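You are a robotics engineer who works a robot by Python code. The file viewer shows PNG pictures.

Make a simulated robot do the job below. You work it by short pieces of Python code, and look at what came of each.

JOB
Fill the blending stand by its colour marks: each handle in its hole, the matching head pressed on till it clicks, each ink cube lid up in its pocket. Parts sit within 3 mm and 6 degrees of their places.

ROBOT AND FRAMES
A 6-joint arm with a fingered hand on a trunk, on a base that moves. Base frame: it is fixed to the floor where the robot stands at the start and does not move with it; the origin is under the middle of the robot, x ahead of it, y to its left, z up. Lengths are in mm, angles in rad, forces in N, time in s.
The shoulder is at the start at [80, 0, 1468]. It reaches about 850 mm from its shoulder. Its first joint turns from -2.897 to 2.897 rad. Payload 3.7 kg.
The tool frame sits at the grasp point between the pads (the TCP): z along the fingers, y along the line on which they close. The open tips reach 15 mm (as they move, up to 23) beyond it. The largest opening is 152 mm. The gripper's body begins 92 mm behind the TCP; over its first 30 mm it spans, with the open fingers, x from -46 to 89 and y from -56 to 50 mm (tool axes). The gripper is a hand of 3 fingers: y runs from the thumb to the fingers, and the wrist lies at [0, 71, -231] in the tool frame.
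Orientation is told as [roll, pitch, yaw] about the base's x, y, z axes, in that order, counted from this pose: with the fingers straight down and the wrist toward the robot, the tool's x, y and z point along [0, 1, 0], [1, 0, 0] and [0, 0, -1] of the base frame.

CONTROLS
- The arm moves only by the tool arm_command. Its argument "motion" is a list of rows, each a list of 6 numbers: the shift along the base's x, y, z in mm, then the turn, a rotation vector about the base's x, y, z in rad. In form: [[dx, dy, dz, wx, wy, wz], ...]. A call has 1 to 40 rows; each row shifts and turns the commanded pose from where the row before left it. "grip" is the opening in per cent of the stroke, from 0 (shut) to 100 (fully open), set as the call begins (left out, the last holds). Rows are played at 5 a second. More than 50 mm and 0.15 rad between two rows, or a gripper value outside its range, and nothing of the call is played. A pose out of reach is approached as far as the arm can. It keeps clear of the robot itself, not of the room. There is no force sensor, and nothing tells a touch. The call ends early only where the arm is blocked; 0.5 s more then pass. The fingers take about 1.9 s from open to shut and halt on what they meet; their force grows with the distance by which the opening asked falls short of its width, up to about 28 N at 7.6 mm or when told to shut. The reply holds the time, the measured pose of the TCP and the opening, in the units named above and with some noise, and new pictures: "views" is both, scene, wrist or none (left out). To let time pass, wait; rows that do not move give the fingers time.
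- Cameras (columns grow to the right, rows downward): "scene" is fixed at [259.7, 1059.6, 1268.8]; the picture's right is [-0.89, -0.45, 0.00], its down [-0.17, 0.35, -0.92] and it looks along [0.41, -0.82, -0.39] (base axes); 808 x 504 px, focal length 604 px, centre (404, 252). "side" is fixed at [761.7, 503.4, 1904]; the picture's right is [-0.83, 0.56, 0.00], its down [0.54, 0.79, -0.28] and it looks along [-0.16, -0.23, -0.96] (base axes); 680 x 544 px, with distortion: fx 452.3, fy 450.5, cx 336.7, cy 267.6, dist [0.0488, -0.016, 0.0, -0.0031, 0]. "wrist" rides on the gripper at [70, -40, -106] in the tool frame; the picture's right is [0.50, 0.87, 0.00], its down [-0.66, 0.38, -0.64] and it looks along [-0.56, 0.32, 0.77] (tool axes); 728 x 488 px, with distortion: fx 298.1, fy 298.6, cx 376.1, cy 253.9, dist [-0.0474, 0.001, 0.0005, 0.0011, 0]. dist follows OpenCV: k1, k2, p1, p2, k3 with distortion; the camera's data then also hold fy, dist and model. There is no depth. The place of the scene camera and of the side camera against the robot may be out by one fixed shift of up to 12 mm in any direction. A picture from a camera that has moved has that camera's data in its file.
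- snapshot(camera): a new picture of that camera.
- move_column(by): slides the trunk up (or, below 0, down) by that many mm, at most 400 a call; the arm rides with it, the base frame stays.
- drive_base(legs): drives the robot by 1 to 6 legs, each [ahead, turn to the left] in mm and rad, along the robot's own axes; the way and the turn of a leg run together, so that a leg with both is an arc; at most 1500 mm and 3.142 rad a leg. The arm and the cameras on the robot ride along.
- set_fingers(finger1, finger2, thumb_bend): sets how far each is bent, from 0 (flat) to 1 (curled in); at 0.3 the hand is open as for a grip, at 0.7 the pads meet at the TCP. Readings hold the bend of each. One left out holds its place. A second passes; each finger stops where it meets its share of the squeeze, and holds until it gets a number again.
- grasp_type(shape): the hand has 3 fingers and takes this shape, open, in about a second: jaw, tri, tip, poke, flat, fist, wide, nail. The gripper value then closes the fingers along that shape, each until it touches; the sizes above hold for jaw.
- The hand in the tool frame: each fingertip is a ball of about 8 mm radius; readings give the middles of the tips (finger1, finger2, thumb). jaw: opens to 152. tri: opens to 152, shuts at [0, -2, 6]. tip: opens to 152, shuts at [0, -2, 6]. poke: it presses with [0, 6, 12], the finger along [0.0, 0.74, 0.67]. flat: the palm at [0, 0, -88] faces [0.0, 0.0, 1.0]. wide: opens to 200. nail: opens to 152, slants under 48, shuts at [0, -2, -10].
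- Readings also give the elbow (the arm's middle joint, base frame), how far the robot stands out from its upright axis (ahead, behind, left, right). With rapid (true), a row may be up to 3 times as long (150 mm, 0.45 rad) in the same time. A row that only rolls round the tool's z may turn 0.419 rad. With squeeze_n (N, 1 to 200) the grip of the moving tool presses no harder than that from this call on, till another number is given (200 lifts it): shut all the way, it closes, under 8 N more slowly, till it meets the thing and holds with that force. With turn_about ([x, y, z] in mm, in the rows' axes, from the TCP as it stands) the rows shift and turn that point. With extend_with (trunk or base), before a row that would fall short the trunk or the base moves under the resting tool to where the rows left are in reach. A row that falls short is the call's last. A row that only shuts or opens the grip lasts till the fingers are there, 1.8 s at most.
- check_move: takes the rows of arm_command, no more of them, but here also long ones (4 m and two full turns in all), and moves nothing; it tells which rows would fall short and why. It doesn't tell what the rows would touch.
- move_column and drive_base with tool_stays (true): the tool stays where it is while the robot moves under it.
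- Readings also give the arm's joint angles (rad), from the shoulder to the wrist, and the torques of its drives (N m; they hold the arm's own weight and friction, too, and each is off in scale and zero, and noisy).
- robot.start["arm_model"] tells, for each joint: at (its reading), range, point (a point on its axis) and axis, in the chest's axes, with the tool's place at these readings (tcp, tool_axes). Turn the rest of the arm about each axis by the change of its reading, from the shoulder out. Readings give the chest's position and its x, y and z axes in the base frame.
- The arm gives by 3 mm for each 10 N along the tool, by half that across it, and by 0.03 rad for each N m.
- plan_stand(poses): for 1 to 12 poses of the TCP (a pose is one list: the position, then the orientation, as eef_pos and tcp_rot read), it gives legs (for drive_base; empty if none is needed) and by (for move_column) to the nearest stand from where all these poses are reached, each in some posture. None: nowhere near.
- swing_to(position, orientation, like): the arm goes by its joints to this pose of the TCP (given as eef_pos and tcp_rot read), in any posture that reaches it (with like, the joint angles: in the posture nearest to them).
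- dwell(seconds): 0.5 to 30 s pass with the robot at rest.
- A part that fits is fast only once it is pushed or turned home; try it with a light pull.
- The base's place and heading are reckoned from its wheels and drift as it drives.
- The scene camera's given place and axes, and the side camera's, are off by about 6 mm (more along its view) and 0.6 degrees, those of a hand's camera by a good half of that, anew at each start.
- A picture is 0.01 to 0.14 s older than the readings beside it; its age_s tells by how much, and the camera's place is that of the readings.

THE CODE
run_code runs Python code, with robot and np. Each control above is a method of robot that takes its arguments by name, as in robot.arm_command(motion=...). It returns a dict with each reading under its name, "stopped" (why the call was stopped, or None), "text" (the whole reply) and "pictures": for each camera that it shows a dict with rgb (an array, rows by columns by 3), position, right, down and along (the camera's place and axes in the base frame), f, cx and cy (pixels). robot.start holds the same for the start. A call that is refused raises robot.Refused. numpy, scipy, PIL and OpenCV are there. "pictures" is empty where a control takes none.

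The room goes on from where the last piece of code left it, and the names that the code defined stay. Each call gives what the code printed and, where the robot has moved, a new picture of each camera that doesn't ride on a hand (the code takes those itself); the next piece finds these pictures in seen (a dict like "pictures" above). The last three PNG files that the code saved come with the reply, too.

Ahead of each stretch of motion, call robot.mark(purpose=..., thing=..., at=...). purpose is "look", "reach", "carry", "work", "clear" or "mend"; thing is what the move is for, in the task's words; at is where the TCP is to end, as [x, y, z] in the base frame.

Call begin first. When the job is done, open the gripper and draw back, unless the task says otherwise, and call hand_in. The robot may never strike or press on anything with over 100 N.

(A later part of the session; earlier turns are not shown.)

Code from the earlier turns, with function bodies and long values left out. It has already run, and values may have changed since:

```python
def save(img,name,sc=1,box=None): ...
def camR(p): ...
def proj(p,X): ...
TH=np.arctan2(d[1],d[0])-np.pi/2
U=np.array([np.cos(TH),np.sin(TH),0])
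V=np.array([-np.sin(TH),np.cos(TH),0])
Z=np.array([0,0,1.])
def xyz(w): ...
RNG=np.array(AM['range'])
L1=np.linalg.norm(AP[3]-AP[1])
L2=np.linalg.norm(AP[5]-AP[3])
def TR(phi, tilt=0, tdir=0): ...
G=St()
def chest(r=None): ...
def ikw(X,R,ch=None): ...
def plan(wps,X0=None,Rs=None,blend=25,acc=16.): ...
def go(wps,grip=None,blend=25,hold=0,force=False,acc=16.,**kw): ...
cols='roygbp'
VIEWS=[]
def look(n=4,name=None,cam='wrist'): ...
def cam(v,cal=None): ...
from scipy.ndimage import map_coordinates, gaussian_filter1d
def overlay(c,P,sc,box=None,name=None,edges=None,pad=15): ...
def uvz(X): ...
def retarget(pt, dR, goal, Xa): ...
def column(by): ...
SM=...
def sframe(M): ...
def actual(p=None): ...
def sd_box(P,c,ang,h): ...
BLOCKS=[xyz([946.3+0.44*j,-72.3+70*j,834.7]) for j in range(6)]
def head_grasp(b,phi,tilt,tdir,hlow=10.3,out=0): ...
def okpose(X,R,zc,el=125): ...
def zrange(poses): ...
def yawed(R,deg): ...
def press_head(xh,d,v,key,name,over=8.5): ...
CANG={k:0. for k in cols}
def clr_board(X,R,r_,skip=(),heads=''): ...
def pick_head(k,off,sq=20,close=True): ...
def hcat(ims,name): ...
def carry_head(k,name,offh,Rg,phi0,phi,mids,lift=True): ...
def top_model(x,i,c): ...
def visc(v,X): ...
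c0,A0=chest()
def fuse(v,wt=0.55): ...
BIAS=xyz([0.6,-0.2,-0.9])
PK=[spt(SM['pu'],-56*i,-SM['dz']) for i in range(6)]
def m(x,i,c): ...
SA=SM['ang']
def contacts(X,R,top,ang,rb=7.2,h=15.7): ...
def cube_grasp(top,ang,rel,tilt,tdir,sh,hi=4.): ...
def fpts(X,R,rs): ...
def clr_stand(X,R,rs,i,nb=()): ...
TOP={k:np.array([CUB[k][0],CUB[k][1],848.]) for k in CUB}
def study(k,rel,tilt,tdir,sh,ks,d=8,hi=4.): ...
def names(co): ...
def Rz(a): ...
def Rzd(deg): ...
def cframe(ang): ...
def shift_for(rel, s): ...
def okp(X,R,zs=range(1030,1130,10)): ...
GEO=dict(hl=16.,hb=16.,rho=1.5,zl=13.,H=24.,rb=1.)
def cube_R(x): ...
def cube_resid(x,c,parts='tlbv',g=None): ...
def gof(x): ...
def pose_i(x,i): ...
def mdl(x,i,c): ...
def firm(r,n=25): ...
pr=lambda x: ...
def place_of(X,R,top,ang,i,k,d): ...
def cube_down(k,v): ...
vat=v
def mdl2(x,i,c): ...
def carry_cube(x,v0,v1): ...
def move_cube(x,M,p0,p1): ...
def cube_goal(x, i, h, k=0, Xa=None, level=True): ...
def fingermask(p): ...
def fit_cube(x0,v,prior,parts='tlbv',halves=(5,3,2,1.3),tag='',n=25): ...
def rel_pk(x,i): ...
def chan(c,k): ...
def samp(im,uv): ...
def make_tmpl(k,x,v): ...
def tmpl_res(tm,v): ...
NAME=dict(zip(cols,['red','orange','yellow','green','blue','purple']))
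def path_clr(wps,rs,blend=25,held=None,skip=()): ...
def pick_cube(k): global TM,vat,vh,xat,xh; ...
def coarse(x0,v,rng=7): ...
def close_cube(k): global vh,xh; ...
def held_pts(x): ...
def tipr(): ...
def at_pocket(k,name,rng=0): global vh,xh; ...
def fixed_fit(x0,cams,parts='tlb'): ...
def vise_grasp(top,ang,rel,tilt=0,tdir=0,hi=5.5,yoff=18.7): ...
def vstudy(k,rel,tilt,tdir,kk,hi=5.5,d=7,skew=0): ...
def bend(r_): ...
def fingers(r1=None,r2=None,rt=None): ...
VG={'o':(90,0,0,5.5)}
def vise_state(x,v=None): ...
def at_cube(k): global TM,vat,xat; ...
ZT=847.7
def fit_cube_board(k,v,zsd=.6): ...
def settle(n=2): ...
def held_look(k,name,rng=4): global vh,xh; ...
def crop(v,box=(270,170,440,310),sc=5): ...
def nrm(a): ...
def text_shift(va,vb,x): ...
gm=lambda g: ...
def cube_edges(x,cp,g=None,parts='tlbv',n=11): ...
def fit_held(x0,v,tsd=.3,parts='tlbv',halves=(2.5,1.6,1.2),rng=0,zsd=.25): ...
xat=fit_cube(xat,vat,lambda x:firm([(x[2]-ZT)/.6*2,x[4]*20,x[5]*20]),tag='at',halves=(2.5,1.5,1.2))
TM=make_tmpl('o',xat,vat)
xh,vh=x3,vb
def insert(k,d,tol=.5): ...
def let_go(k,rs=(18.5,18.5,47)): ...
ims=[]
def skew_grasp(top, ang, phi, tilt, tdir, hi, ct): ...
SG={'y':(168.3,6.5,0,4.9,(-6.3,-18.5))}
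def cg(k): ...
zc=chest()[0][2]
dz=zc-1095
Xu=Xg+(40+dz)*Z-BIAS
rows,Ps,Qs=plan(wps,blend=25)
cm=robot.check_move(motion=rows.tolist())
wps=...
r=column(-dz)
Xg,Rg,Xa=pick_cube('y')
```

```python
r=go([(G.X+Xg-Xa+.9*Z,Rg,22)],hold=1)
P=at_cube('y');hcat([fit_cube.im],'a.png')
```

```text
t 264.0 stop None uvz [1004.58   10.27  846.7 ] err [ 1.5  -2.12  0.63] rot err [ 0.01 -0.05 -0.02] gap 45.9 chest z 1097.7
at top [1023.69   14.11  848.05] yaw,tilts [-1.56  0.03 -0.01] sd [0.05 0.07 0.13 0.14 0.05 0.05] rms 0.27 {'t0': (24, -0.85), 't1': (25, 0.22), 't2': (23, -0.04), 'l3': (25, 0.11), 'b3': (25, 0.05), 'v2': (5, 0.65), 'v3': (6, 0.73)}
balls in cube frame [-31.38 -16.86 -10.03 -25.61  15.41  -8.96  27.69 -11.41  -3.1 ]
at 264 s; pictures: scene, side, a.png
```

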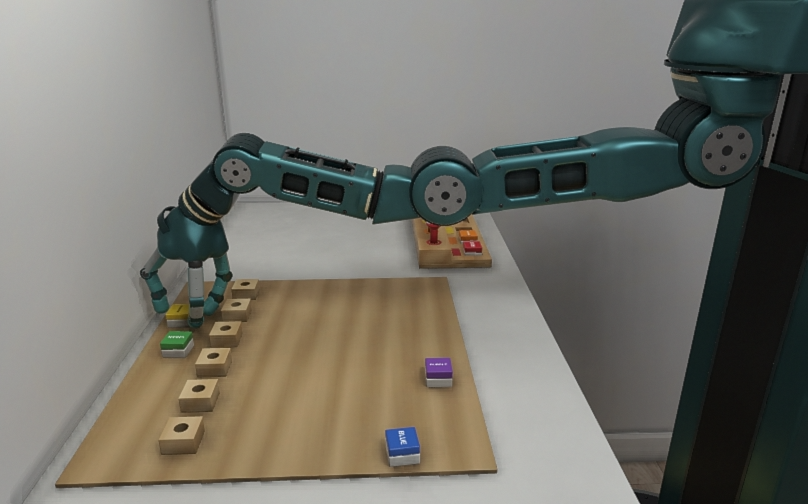

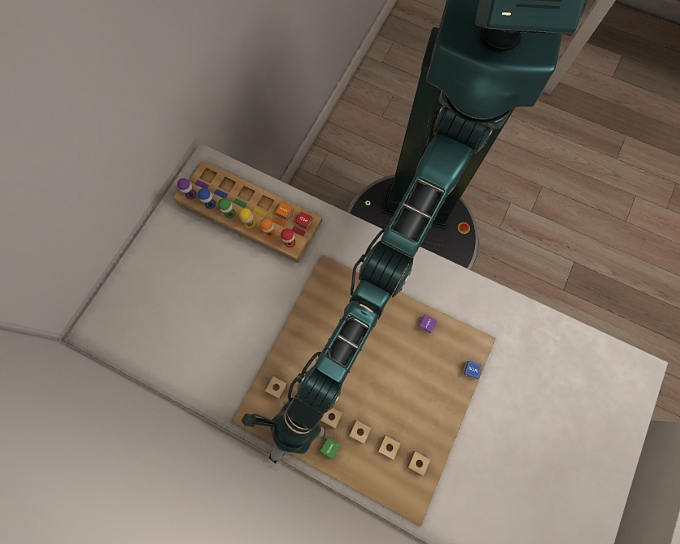

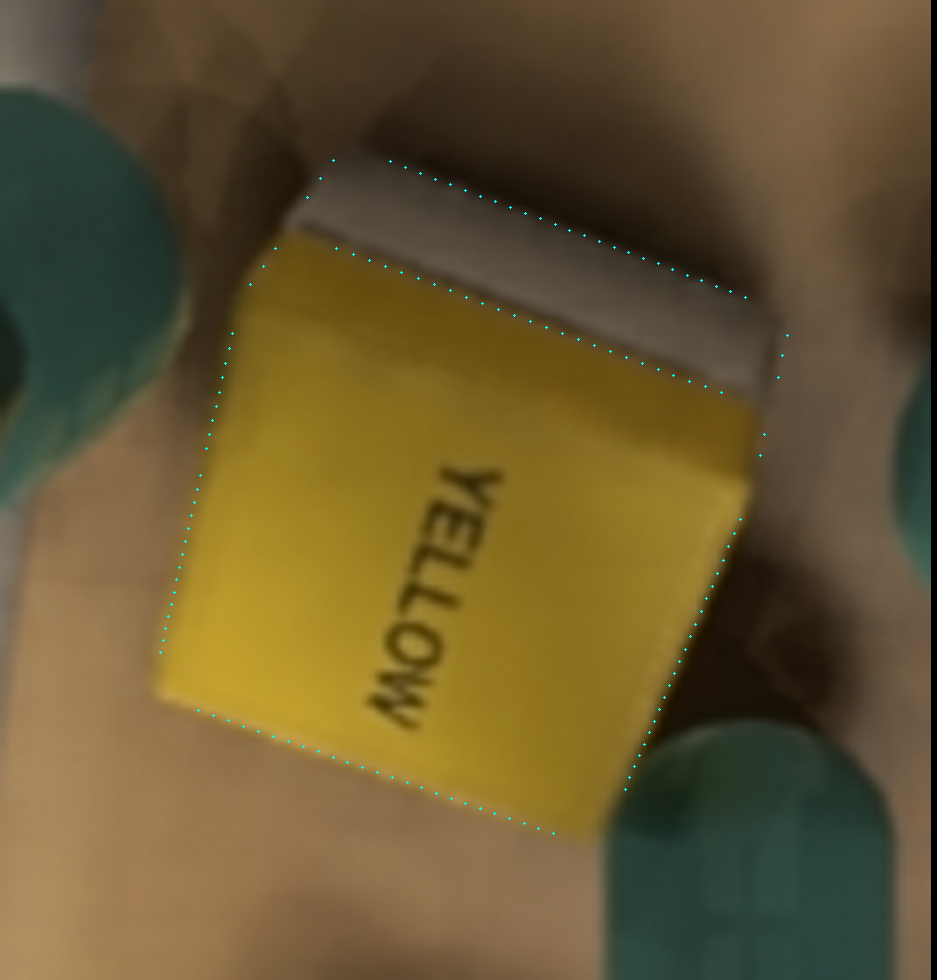

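```python
fingers(8.3,14.5,32.5);settle(2)
def held_look(k,name,rng=6):
    global xh,vh
    look(4,name);v=len(VIEWS)-1;fuse(v);xh=fit_held(carry_cube(xat,vat,v),v,tsd=.6,zsd=.4,rng=rng);vh=v;hcat([fit_cube.im],'a.png');vise_state(xh,vh)
held_look('y','grip_cube_y',7)
```

```text
t 265.1 stop None uvz [1004.44   11.26  848.8 ] err [ 1.36 -1.13  2.73] rot err [ 0.04 -0.16 -0.02] gap 29.8 chest z 1097.7
[[11.7, 6.7, 6.9], [-14.8, 6.9, 8.5], [-0.1, -35.8, 7.8]] [0.66, 0.65, 0.57] [13.5 16.3 35.8]
t 266.0 [[11.1, 6.8, 7.3], [-15.3, 9.5, 6.0], [-0.8, -36.4, 6.5]] [13.  18.  36.4]
  coarse 0.98 [-4.5  1.5  0. ] -6.0
  held top [1019.11   15.35  847.73] yaw,tilts [-8.08 -0.18 -0.79] sd [0.03 0.05 0.08 0.08 0.08 0.18] rms 0.27 {'t0': (5, 0.2), 't1': (25, 0.16), 't2': (8, -0.19), 'l3': (24, 0.03), 'b3': (25, -0.15), 'v3': (5, 0.84)}
  text rms 0.099 1050 in tool [ -6.86 -14.09  -0.31]
balls in cube frame [-21.08 -16.48 -10.04 -22.27  10.02  -8.43  22.47  -7.36  -4.69]
at 266 s; pictures: scene, side, a.png
```

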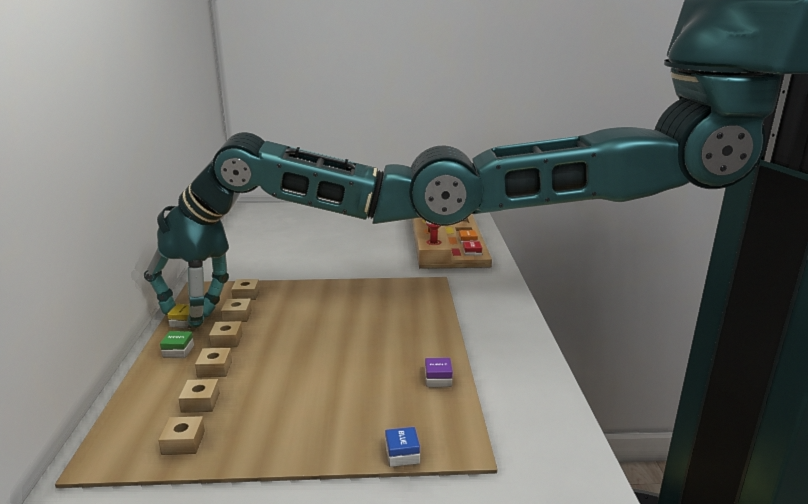

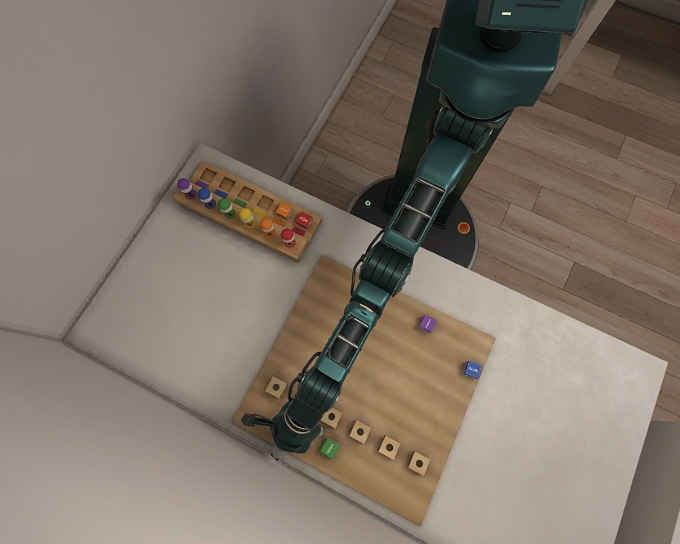

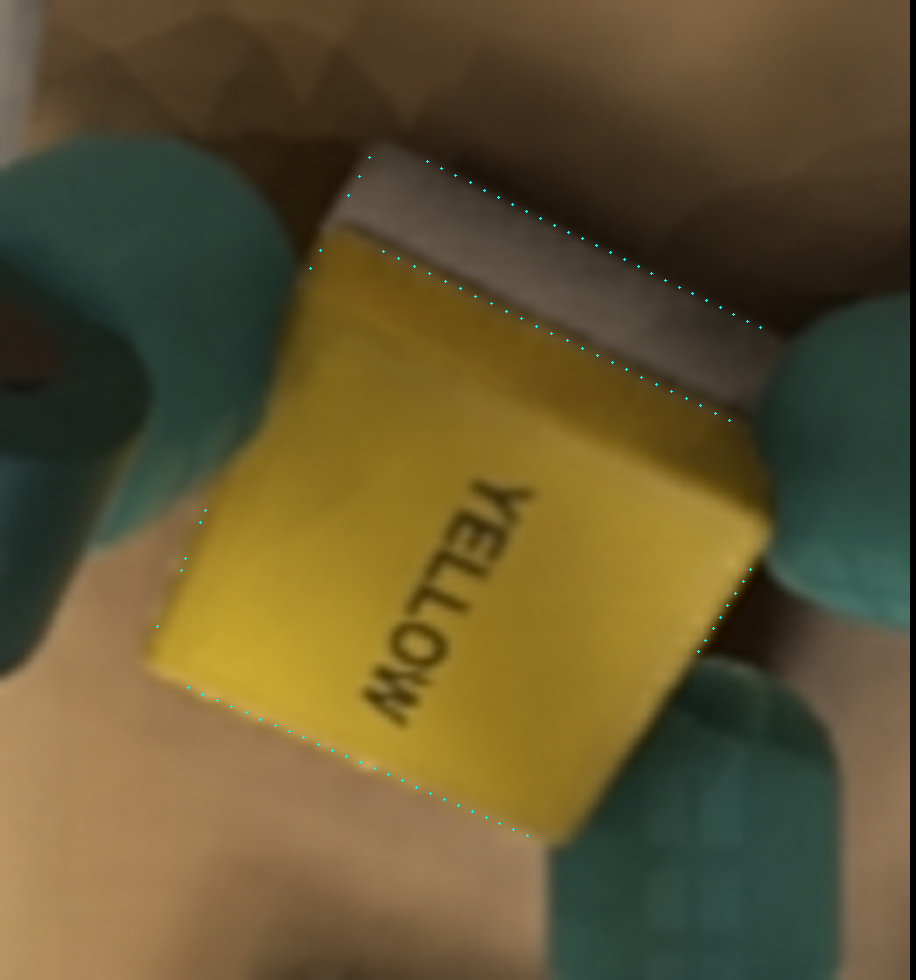

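```python
def lift_check(k,kk):
    global xh,vh
    i=cols.index(k);Xp,Rp=cube_goal(xh,i,-5,k=kk,level=False)
    robot.mark(purpose='carry',thing=NAME[k]+' ink cube',at=Xp.tolist())
    r=go([(G.X+16*Z-(3*U if k in 'yg' else 0),None,9)],hold=0);print(r['fingertips'],np.round(tipr(),1))
    look(4,'lift_'+k);v=len(VIEWS)-1;fuse(v);x0=carry_cube(xh,vh,v);x=fit_held(x0,v,rng=2,tsd=.6,zsd=.4);vise_state(x,v);print('slip',uvz(x[:3]-x0[:3]),x[3:]-x0[3:])
    hcat([crop(vh,(270,150,440,300)),crop(v,(270,150,440,300))],'a.png');xh,vh=x,v
lift_check('y',-1)
Xp,Rp=cube_goal(xh,2,12,k=-1,level=False);print(uvz(Xp),zrange([(Xp,Rp),(Xp-16*Z,Rp),(Xp+45*Z,Rp)]))
for d in (3,4,5):
    Xs,Rs=cube_goal(xh,2,-d,k=-1,level=False);print(d,clr_stand(Xs+BIAS,Rs,tipr(),2,[1]),clr_stand(Xs+BIAS,Rs,[18,22,47],2,[1]))
```

```text
t 267.0 stop None uvz [999.71  10.56 861.3 ] err [-0.37 -1.83 -0.77] rot err [ 0.01 -0.05 -0.02] gap 29.6 chest z 1097.7
[[11.1, 6.8, 7.3], [-14.3, 8.3, 6.1], [0.5, -36.3, 7.6]] [13.  16.5 36.3]
  coarse 0.98 [0. 0. 0.] 0.0
  held top [1015.48   15.14  863.48] yaw,tilts [-8.36  0.76 -1.31] sd [0.03 0.05 0.07 0.08 0.08 0.17] rms 0.31 {'t0': (11, 0.66), 't1': (25, 0.29), 't2': (15, -0.7), 'l3': (25, 0.06), 'b3': (25, -0.04), 'v3': (2, 1.0)}
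  text rms 0.101 1050 in tool [ -6.59 -13.89  -0.36]
balls in cube frame [-20.86 -16.47  -9.66 -21.     8.98  -8.47  22.62  -8.37  -5.86]
slip [-0.26 -0.23  0.02] [-0.25  0.89 -0.51]
[ 552.66 -299.41  871.29] (1250, 1470)
3 {'step': 9.2, 'plate': 2.8, 'tool': 12.7, 'nb1': 3.5} {'step': 6.2, 'plate': 2.4, 'tool': 9.8, 'nb1': 2.8}
4 {'step': 8.9, 'plate': 1.8, 'tool': 12.7, 'nb1': 3.1} {'step': 5.8, 'plate': 1.4, 'tool': 9.8, 'nb1': 2.5}
5 {'step': 8.6, 'plate': 0.8, 'tool': 12.8, 'nb1': 2.8} {'step': 5.3, 'plate': 0.4, 'tool': 9.8, 'nb1': 2.4}
at 267 s; pictures: scene, side, a.png
```

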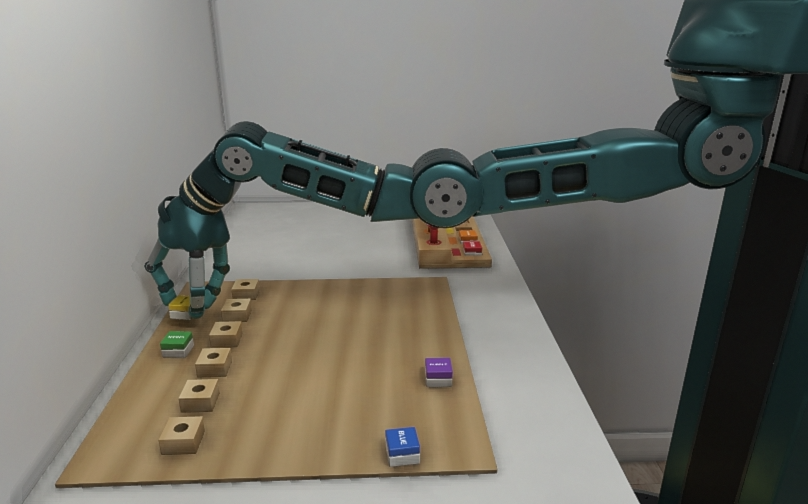

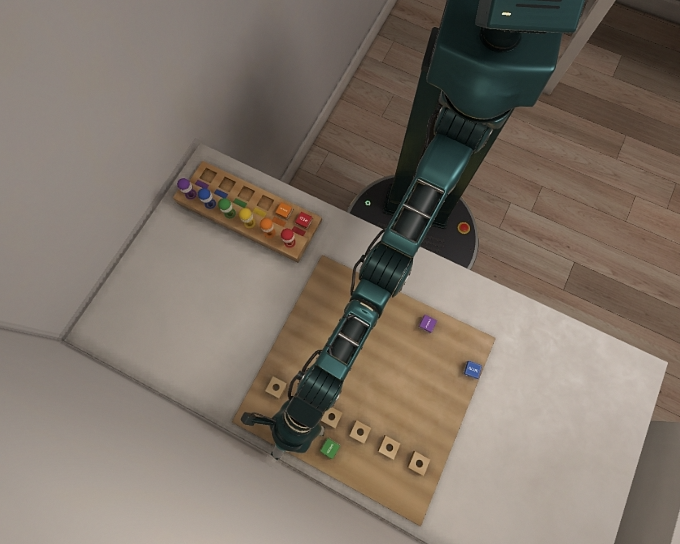

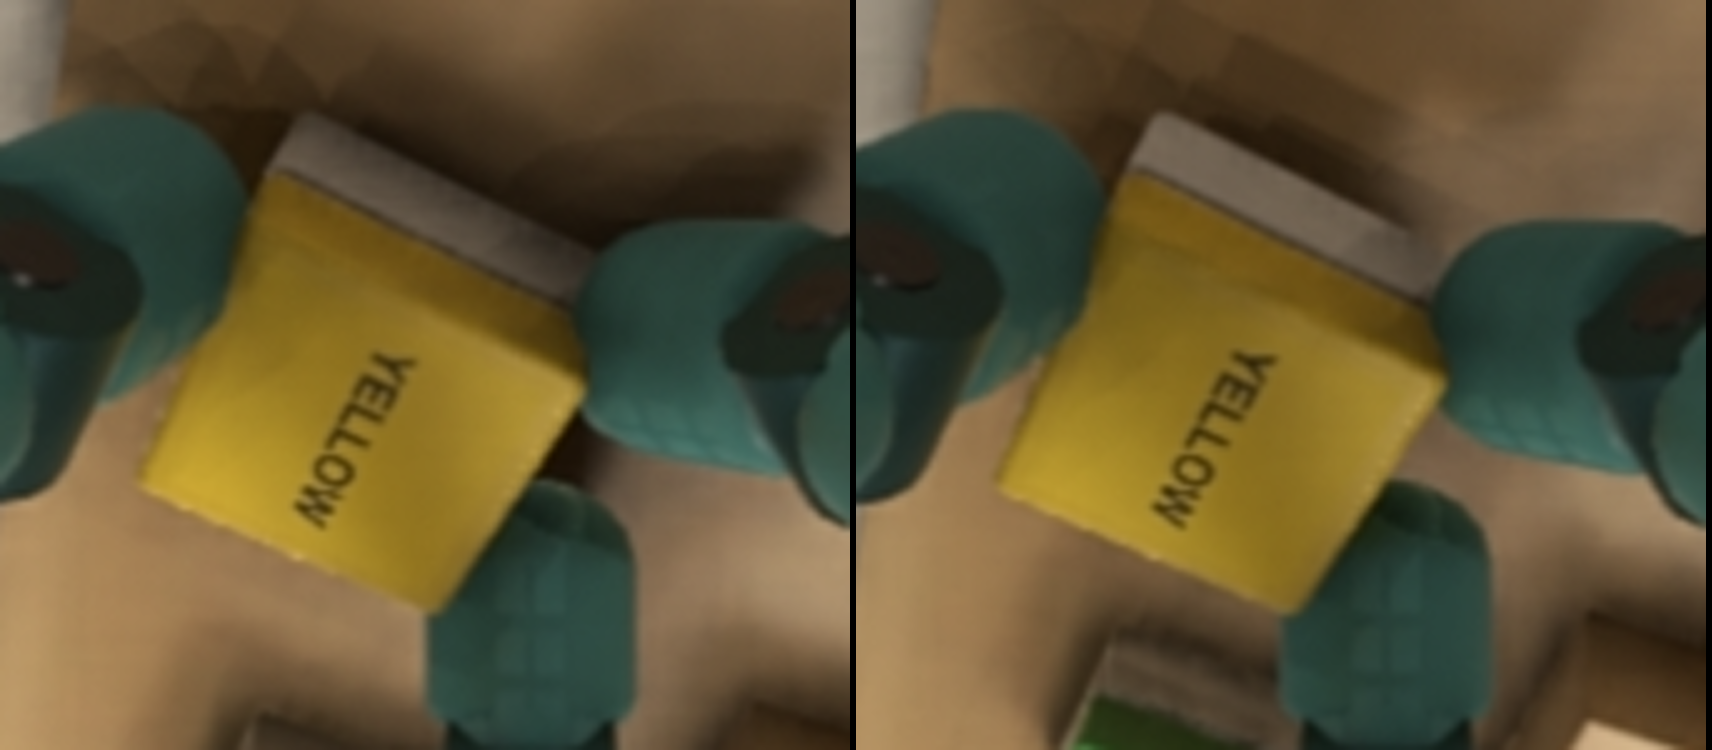

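```python
xh=fit_held(np.array([*xh[:4],0.1,-0.4]),vh,tsd=.3,zsd=.3)
hp=held_pts(xh);Xp,Rp=cube_goal(xh,2,12,k=-1,level=False)
r=column(180);print(r['fingertips'])
wps=[(xyz([830,-95,1015]),TR(135,6,-25)),(xyz([640,-255,975]),TR(95,7,-60)),(Xp+85*Z-2*U,Rp),(Xp+25*Z-2*U,Rp),(Xp,None,22)]
b=path_clr(wps,tipr(),25,held=hp,skip='y')
assert min(v_[0] for v_ in b.values())>7
r=go(wps,blend=25,hold=1);print(r['fingertips'])
def carry_cube(x,v0,v1):
    c0_,c1_=cam(v0),cam(v1);M=camR(c1_).T@camR(c0_);y=move_cube(x,M,c0_['position'],c1_['position'])
    C=M@cube_R(x);k=round((np.degrees(np.arctan2(C[1,0],C[0,0])-TH)-y[3])/90);y[3]+=90*k;return y
def rel_pk(x,i):
    O,A,B=sframe(SM);d=x[:3]-GEO['H']*cube_R(x)[:,2]-PK[i];return np.array([d@A,d@B,d[2],(x[3]-SA+45)%90-45,x[4],x[5]])
def cube_goal(x,i,h,k=None,Xa=None,level=False):
    if k is None: k=round((x[3]-SA)/90)
    C=cube_R(x);Cg=cframe(SA+90*k);dR=Cg@C.T if level else Rzd(SA+90*k-x[3]);bot=x[:3]-GEO['H']*C[:,2]
    return retarget(bot,dR,PK[i]+h*Z,actual()[0] if Xa is None else Xa)
x=at_pocket('y','hov_pk_y',rng=3)
```

```text
held top [1015.48   15.13  863.5 ] yaw,tilts [-8.29  0.67 -0.62] sd [0.02 0.05 0.07 0.08 0.07 0.1 ] rms 0.36 {'t0': (11, 0.73), 't1': (25, 0.35), 't2': (13, -0.75), 'l3': (24, -0.01), 'b3': (24, -0.16), 'v3': (1, 0.99)}
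  text rms 0.101 1050 in tool [ -6.57 -13.89  -0.38]
t 269.8 stop None uvz [1001.89   11.41 1040.6 ] err [ 1.81 -0.98 -1.47] rot err [ 0.01 -0.05 -0.02] gap 29.6 chest z 1274.8
[[11.1, 6.8, 7.3], [-14.3, 8.3, 6.1], [0.5, -36.3, 7.6]]
17 rows ([], 150) {'step': (19.4, 17), 'tool': (11.2, 17), 'wall': (21.2, 0), 'board': (168.7, 4), 'cubes': (13.3, 17), 'held': (22.8, 17)}
t 273.7 stop None uvz [ 552.71 -300.9   871.1 ] err [-0.05 -1.22 -0.18] rot err [-0.21 -0.22 -0.28] gap 29.0 chest z 1274.8
[[11.1, 6.8, 7.3], [-14.3, 8.3, 6.1], [0.5, -36.3, 7.6]]
locate 119 [ 0.57 -0.01  0.1  -0.21  1.02  0.74] n 262 rms 0.25 cmd err [ 0.04 -1.39 -0.12]
  coarse 0.63 [0. 0. 0.] 3.0
  held top [ 558.2  -315.32  873.42] yaw,tilts [-90.88  -0.76  -1.24] sd [0.04 0.03 0.06 0.09 0.1  0.07] rms 0.22 {'t0': (12, 0.01), 't1': (25, 0.32), 't2': (14, -0.71), 'l3': (24, -0.02), 'b3': (25, 0.03)}
  text rms 0.162 1050 in tool [ -6.5  -13.96  -0.51]
slip [-0.08 -0.05  0.13] [ 0.04 -0.15 -0.44] | rel pocket [-0.49 -0.68 12.72 -0.11 -0.76 -1.24]
at 274 s; pictures: scene, side, a.png
```

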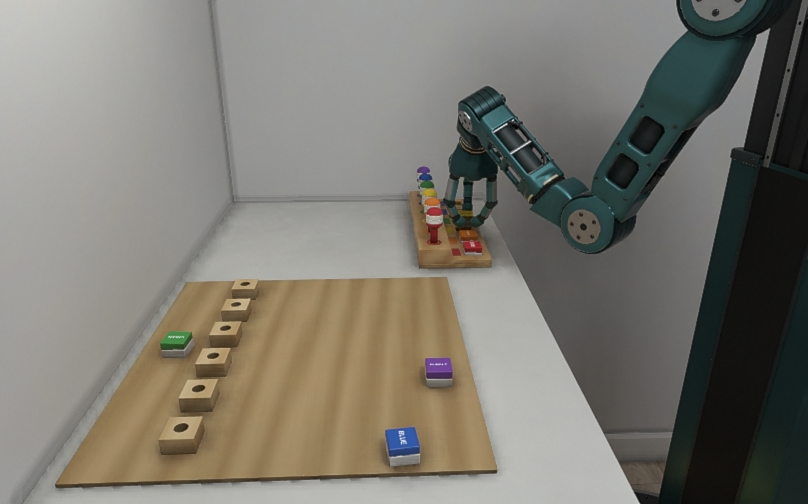

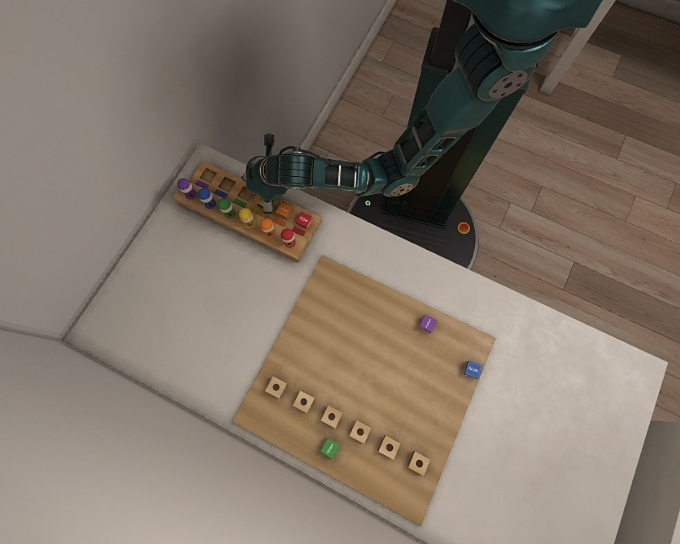

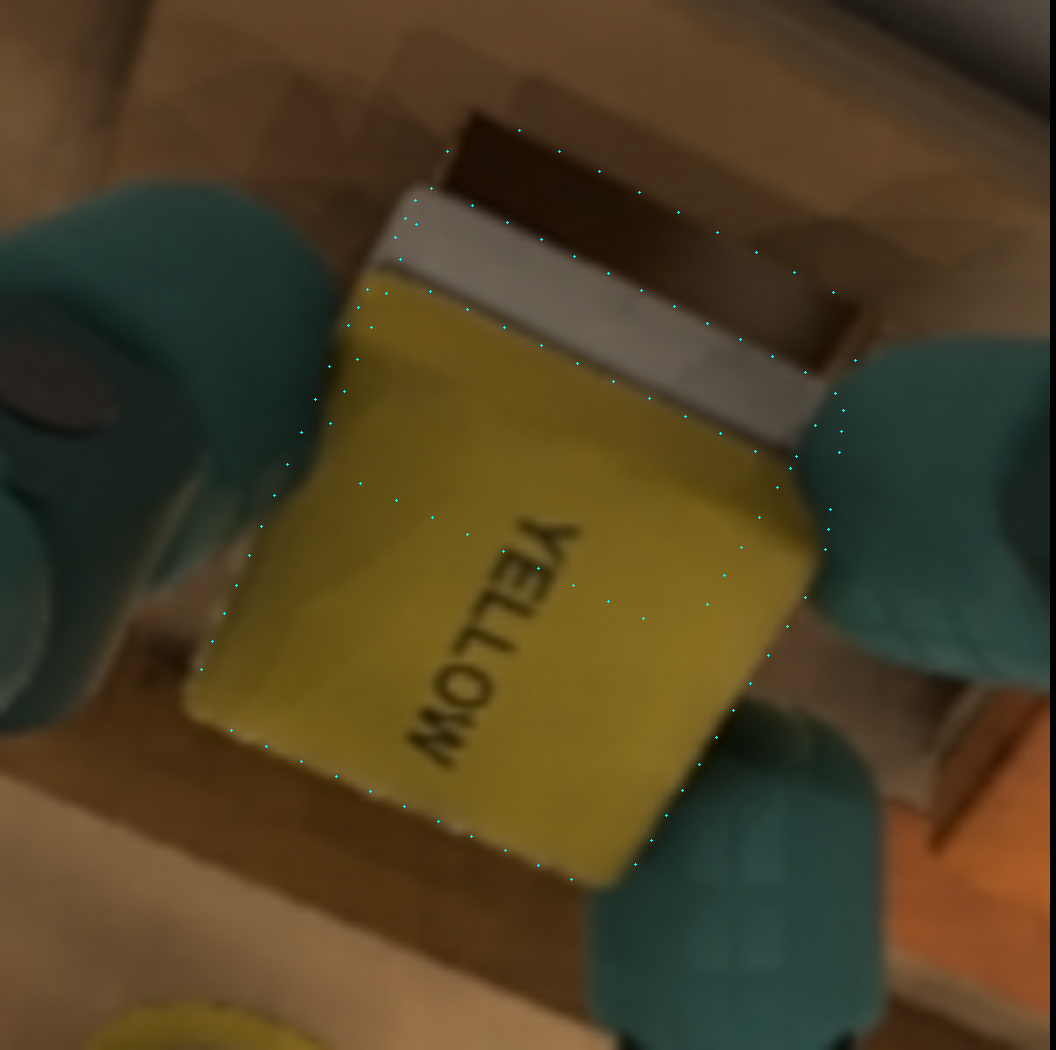

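```python
c=cam(vh);C=cube_R(xh);q=(c['position']-xh[:3])@C;print('cam in cube frame',q)
def side_edge(x,v,e,pts):
    # where the outline of the face with normal e lies, in mm outward of the model
    c=cam(v);C=cube_R(x);img=c['rgb'].astype(np.float32);out=[]
    for p in pts:
        s=np.arange(-2,3,.05);P=x[:3]+(np.array(p)+s[:,None]*e)@C.T;uv=proj(c,P)
        prof=np.stack([map_coordinates(img[...,k],[uv[:,1],uv[:,0]],order=1) for k in range(3)],1);g=np.linalg.norm(gaussian_filter1d(prof,5,axis=0,order=1,mode='nearest'),axis=1);out.append((round(s[g.argmax()],2),round(g.max()*20)))
    return out
e=np.array([1.,0,0])
print('base',side_edge(xh,vh,e,[[15.96,y_,z_] for y_,z_ in((-14,-21),(-14,-19),(-14,-17),(-14,-15),(-14,-13))]))
print('lid near',side_edge(xh,vh,e,[[15.92,-14,z_] for z_ in(-8,-6)]))
print('lid far',side_edge(xh,vh,e,[[15.92,y_,-1.4] for y_ in(4,6,8,10,12,14)]))
print('other side',side_edge(xh,vh,-e,[[-15.5,y_,-.4] for y_ in(-10,-8,-6,-4,-2,2,6,10)]))
print('lifted view base',side_edge(carry_cube(xh,vh,vh-1),vh-1,e,[[15.96,y_,z_] for y_,z_ in((-14,-21),(-14,-19),(-14,-17),(-14,-15),(-14,-13))]))
print('at view base',side_edge(xat,vat,e,[[15.96,y_,z_] for y_,z_ in((-14.3,-21),(-14.3,-19),(-14.3,-17),(-14.3,-15),(-14.3,-13))]))
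P=xh[:3]+np.array([[15.96,-14.5,z_] for z_ in np.arange(-22,-1,1.5)]+[[15.92,y_,-1.4] for y_ in np.arange(-14,15,2)])@C.T
uv=proj(c,P);hcat([overlay(c,P,12,pad=14)],'a.png')
```

```text
cam in cube frame [ 10.42 -77.37 107.54]
base [(np.float64(0.9), 83), (np.float64(0.85), 92), (np.float64(0.8), 87), (np.float64(0.85), 87), (np.float64(0.9), 64)]
lid near [(np.float64(0.7), 75), (np.float64(0.65), 70)]
lid far [(np.float64(0.0), 38), (np.float64(0.1), 24), (np.float64(-0.05), 43), (np.float64(0.75), 18), (np.float64(0.75), 78), (np.float64(0.6), 70)]
other side [(np.float64(-0.1), 47), (np.float64(-0.15), 57), (np.float64(-0.15), 63), (np.float64(-0.1), 100), (np.float64(-0.15), 113), (np.float64(-0.1), 108), (np.float64(-0.25), 84), (np.float64(-0.2), 79)]
lifted view base [(np.float64(0.75), 99), (np.float64(0.7), 105), (np.float64(0.7), 106), (np.float64(0.7), 110), (np.float64(0.7), 76)]
at view base [(np.float64(0.7), 24), (np.float64(0.55), 62), (np.float64(0.55), 77), (np.float64(0.6), 83), (np.float64(0.65), 80)]
at 274 s; pictures: a.png
```

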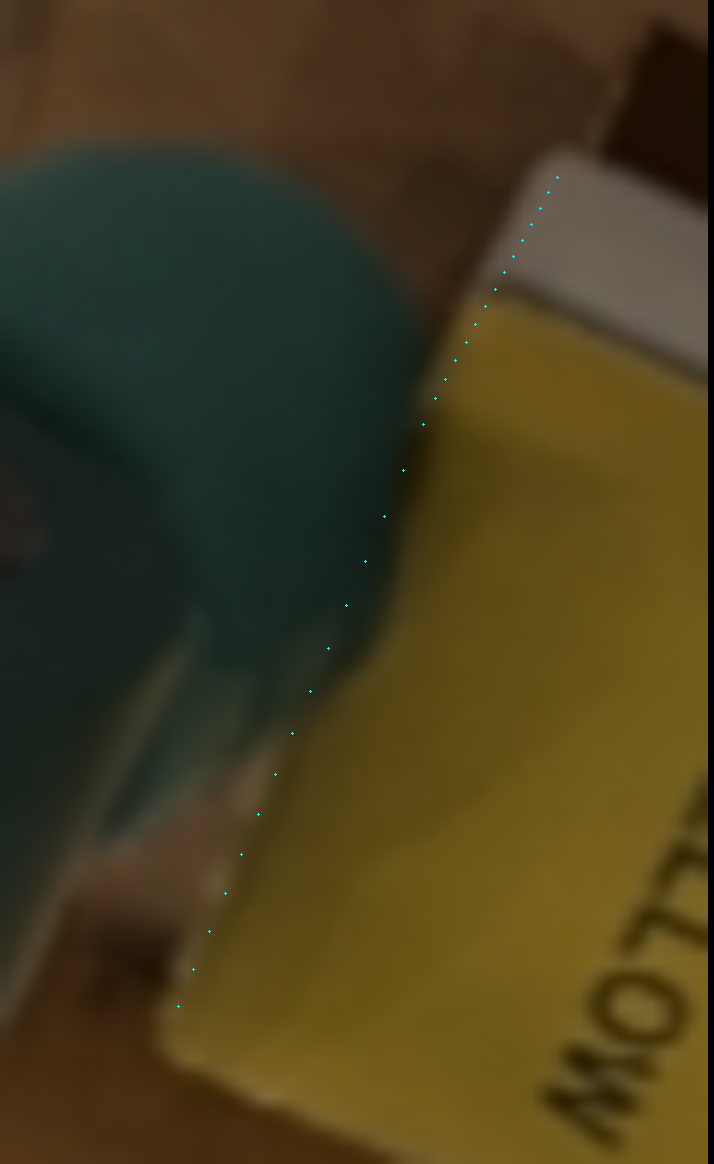

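```python
xh=xh.copy();xh[:3]+=.55*cube_R(xh)[:,0];TM['P']=TM['P']-[.55,0,0]
xh=fit_held(xh,vh);print(rel_pk(xh,2),side_edge(xh,vh,e,[[15.96,-14,z_] for z_ in(-20,-16)]))
insert('y',4.2)
```

```text
held top [ 558.05 -315.87  873.63] yaw,tilts [-90.99  -0.88  -1.41] sd [0.04 0.03 0.06 0.09 0.1  0.07] rms 0.27 {'t0': (9, 0.42), 't1': (25, 0.16), 't2': (15, 0.42), 'l3': (25, -0.09), 'b3': (25, 0.03), 'v3': (5, 0.33)}
  text rms 0.161 1050 in tool [ -6.39 -14.54  -0.65]
[-0.57 -1.28 12.94 -0.23 -0.88 -1.41] [(np.float64(0.35), 87), (np.float64(0.25), 85)]
t 274.7 stop None uvz [ 553.95 -300.1   861.  ] err [ 0.67 -1.67  0.36] rot err [-0.33 -0.09  0.04] gap 29.0 chest z 1274.8
locate 120 [-0.44  0.91  0.17 -0.94  0.38  0.08] n 234 rms 0.25 cmd err [ 0.51 -1.43 -0.34]
  held top [ 559.15 -314.61  862.82] yaw,tilts [-90.4   -0.93  -1.53] sd [0.04 0.03 0.06 0.09 0.1  0.07] rms 0.31 {'t0': (11, 0.59), 't1': (25, 0.16), 't2': (14, 0.46), 'l3': (25, -0.08), 'b3': (25, 0.01), 'v3': (3, 0.79)}
  text rms 0.164 1050 in tool [ -6.36 -14.55  -0.71]
slip [-0.03 -0.    0.05] [ 0.04 -0.08 -0.1 ] | rel pocket [ 0.57 -0.02  2.13  0.36 -0.93 -1.53]
clearance {'step': 9.0, 'plate': 1.4, 'tool': 12.9, 'nb0': 55.2, 'nb1': 3.4}
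t 276.0 stop None uvz [ 552.97 -298.99  855.3 ] err [ 0.16 -0.63  0.99] rot err [-0.21 -0.09  0.07] gap 29.1 chest z 1273.7
locate 121 [ 0.42  0.41  1.48  0.8   1.45 -0.45] n 220 rms 0.28 cmd err [-0.11 -0.95  0.66]
  held top [ 558.31 -314.92  857.25] yaw,tilts [-91.83  -0.93  -0.97] sd [0.05 0.03 0.08 0.09 0.09 0.09] rms 0.42 {'t0': (9, 0.29), 't1': (25, -0.1), 't2': (15, 0.61), 'l3': (23, -0.21), 'v3': (4, -0.15)}
  text rms 0.157 1050 in tool [ -6.8  -15.29  -0.37]
slip [ 0.4  -0.8  -0.24] [-0.88  0.02  0.48] | rel pocket [-0.5  -0.35 -3.45 -1.07 -0.93 -0.97]
[[11.5, 5.8, 7.1], [-15.1, 7.2, 7.0], [0.1, -36.7, 6.9]]
at 276 s; pictures: scene, side, a.png
```

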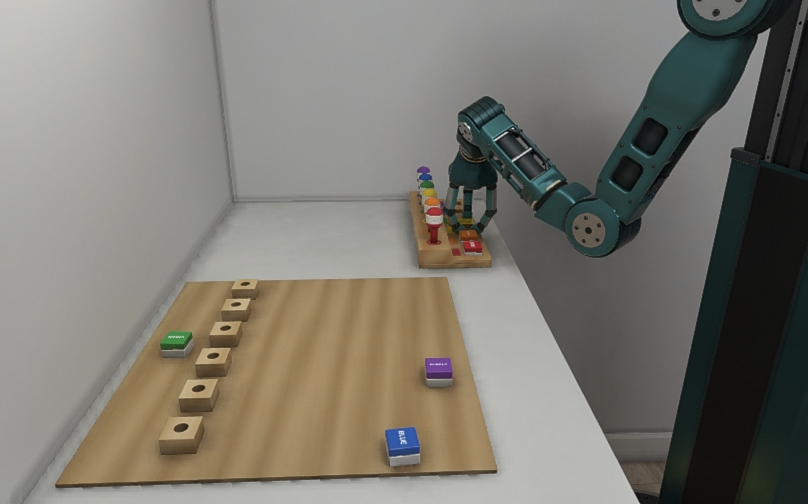

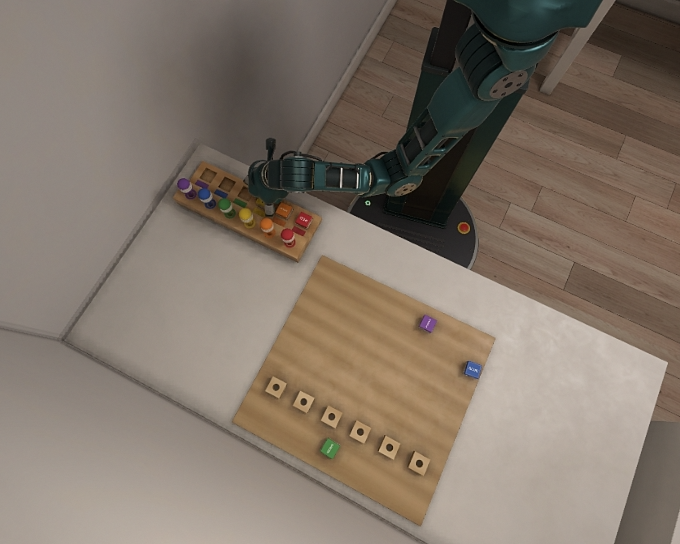

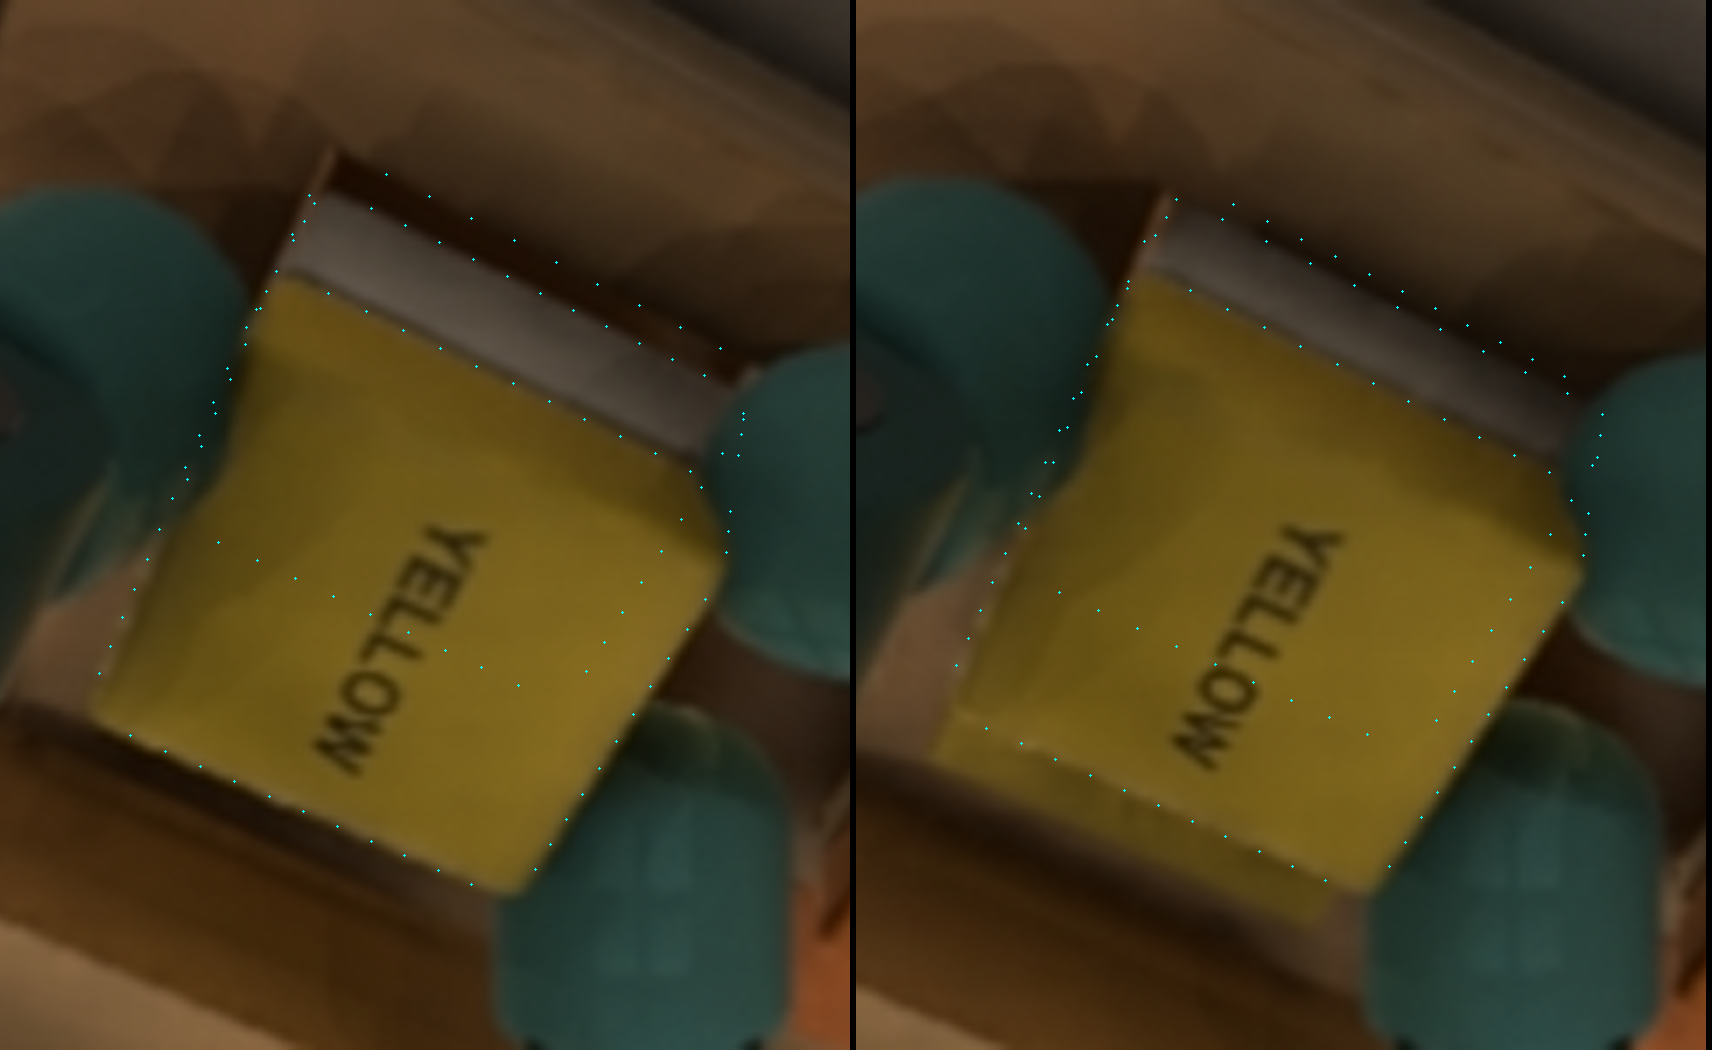

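```python
let_go('y',(17,20,47))
```

```text
t 277.3 stop None uvz [ 552.93 -298.85  855.  ] err [ 0.12 -0.49  0.69] rot err [-0.21 -0.09  0.07] gap 43.6 chest z 1273.6
[[11.9, 6.8, 7.0], [-18.0, 11.0, 6.6], [-0.3, -50.0, 6.7]] [0.67, 0.63, 0.48] [13.7 21.1 50. ]
locate 122 [ 0.42  0.25  1.52  1.24  1.05 -0.3 ] n 212 rms 0.28 cmd err [-0.24 -0.91  0.32]
  coarse 0.81 [ 1.5 -1.5  0. ] 3.0
  held top [ 559.12 -316.    853.3 ] yaw,tilts [-90.74   0.7    0.17] sd [0.08 0.05 0.13 0.08 0.23 0.13] rms 0.29 {'t0': (25, -0.18), 't1': (25, 0.05), 't2': (24, 0.4), 'l3': (25, -0.05), 'v3': (4, -0.12)}
  text rms 0.14 1050 in tool [ -7.74 -15.92   3.34]
SEAT y [-0.13 -0.76 -7.4   0.02  0.7   0.17]
balls in cube frame [-23.23 -18.08  -7.   -25.61  12.01  -6.35  33.71  -9.53   0.75]
at 277 s; pictures: scene, side, a.png
```

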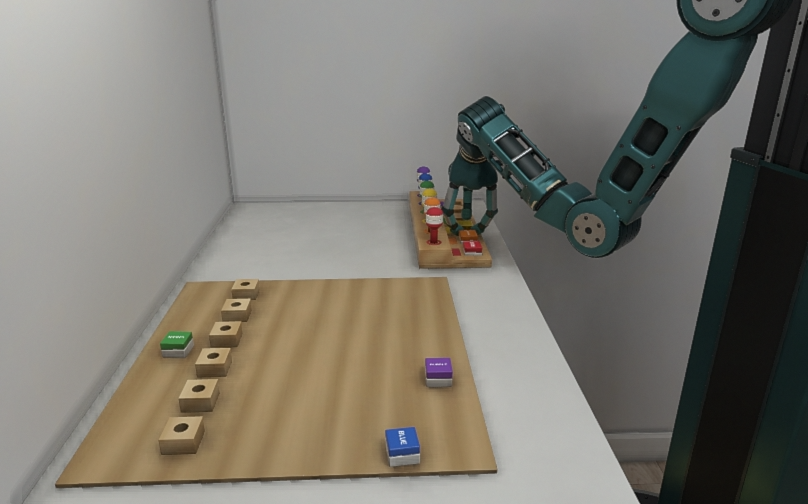

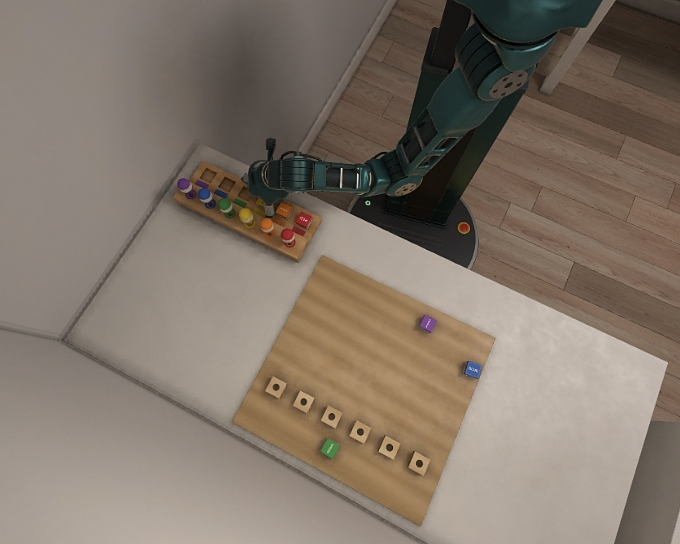

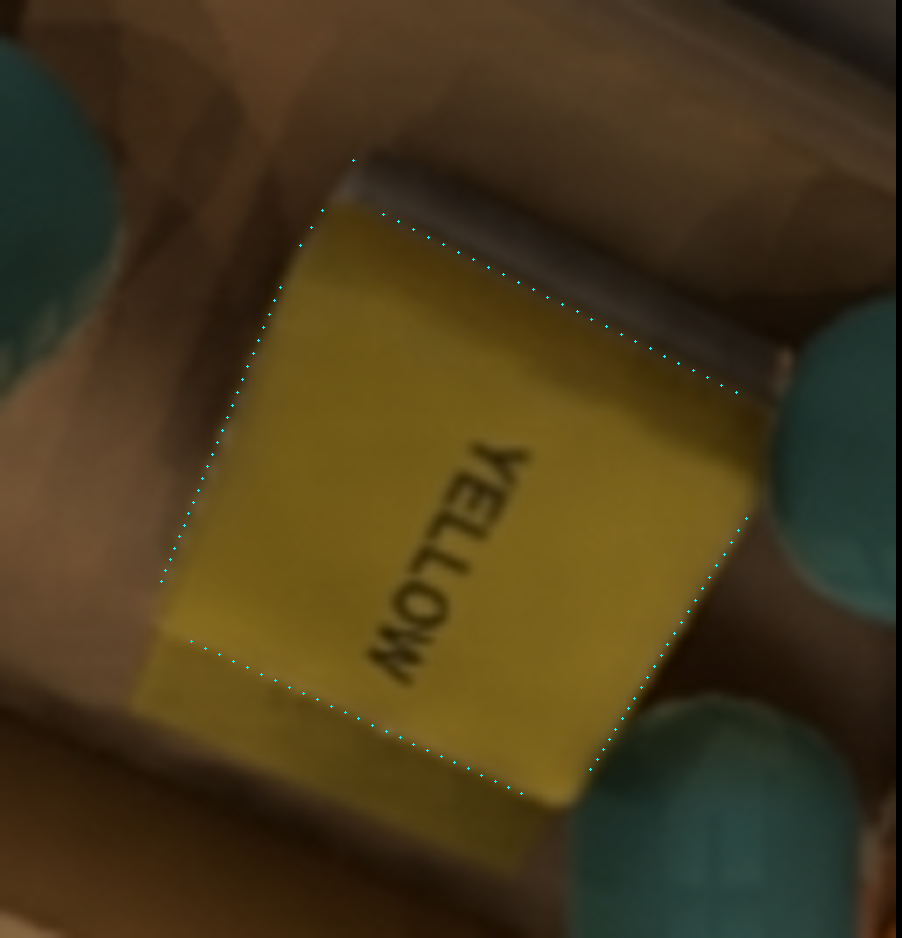

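```python
def blk_clr(X,R,rs):
    P,rad=fpts(X,R,rs);return round(min((sd_box(P,B_,-.4,np.array([18,18,10.4]))-rad).min() for B_ in BLOCKS),1)
print([uvz(B_) for B_ in BLOCKS][1:4])
for tilt in (1,1.5,2,2.5):
  for yoff in (18,19):
    X,R=vise_grasp(TOP['g'],CANG['g'],180,tilt,0,3.6,yoff);print(tilt,yoff,uvz(X),zrange([(X,R),(X+40*Z,R)]),blk_clr(X,R,(13.5,13.5,48)),ikw(X,R,(c0*[1,1,0]+1090*Z,A0)))
VG['g']=(180,2,0,3.6,18.5);Xg,Rg=cg('g');zc=chest()[0][2];dz=zc-1095;Xu=Xg+(40+dz)*Z-BIAS;print(uvz(Xg),dz)
wps=[(G.X+20*Z+1.*V-1*U,None,15),(G.X+75*Z+1.*V-4*U,None),(xyz([650,-220,990]),TR(100,6,-50)),(xyz([850,0,1050]),TR(145,4,0)),(Xu-15*U,Rg),(Xu,Rg,20)]
b=path_clr(wps,[18.5,21.1,50],25,skip='y')
rows,Ps,Qs=plan(wps,blend=25);cm=robot.check_move(motion=rows.tolist());print(cm['text'])
```

```text
[array([946.74,  -2.3 , 834.7 ]), array([947.18,  67.7 , 834.7 ]), array([947.62, 137.7 , 834.7 ])]
1 18 [988.28  95.67 849.38] None 2.3 [ 0.1   1.4   0.    0.34 -0.13 -1.04 -2.94]
1 19 [987.29  95.76 849.38] None 1.4 [ 0.1   1.38  0.    0.39 -0.13 -1.07 -2.94]
1.5 18 [988.23  95.67 849.02] None 2.0 [ 0.1   1.36  0.    0.43 -0.13 -1.08 -2.95]
1.5 19 [987.23  95.77 849.02] (1100, 1100) 1.1 [ 0.1   1.35  0.    0.46 -0.13 -1.1  -2.95]
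2 18 [988.18  95.68 848.67] (1080, 1120) 1.6 [ 0.1   1.34  0.    0.49 -0.13 -1.1  -2.95]
2 19 [987.18  95.77 848.67] (1080, 1130) 0.8 [ 0.1   1.32  0.    0.52 -0.13 -1.12 -2.95]
2.5 18 [988.13  95.68 848.31] (1090, 1140) 1.2 [ 0.1   1.31  0.    0.54 -0.13 -1.12 -2.95]
2.5 19 [987.13  95.78 848.31] (1100, 1140) 0.5 [ 0.1   1.3   0.    0.56 -0.13 -1.13 -2.95]
[987.68  95.73 848.67] 178.5999999999999
19 rows ([], 149) {'step': (6.6, 0), 'tool': (9.0, 1), 'wall': (26.8, 19), 'board': (196.6, 13), 'cubes': (1.9, 0)}
every row is in reach
fingertips at the last pose, as now bent (base frame): [[817.0, 548.0, 1061.0], [802.0, 573.0, 1062.0], [865.0, 580.0, 1063.0]]
at 277 s; pictures: scene, side
```

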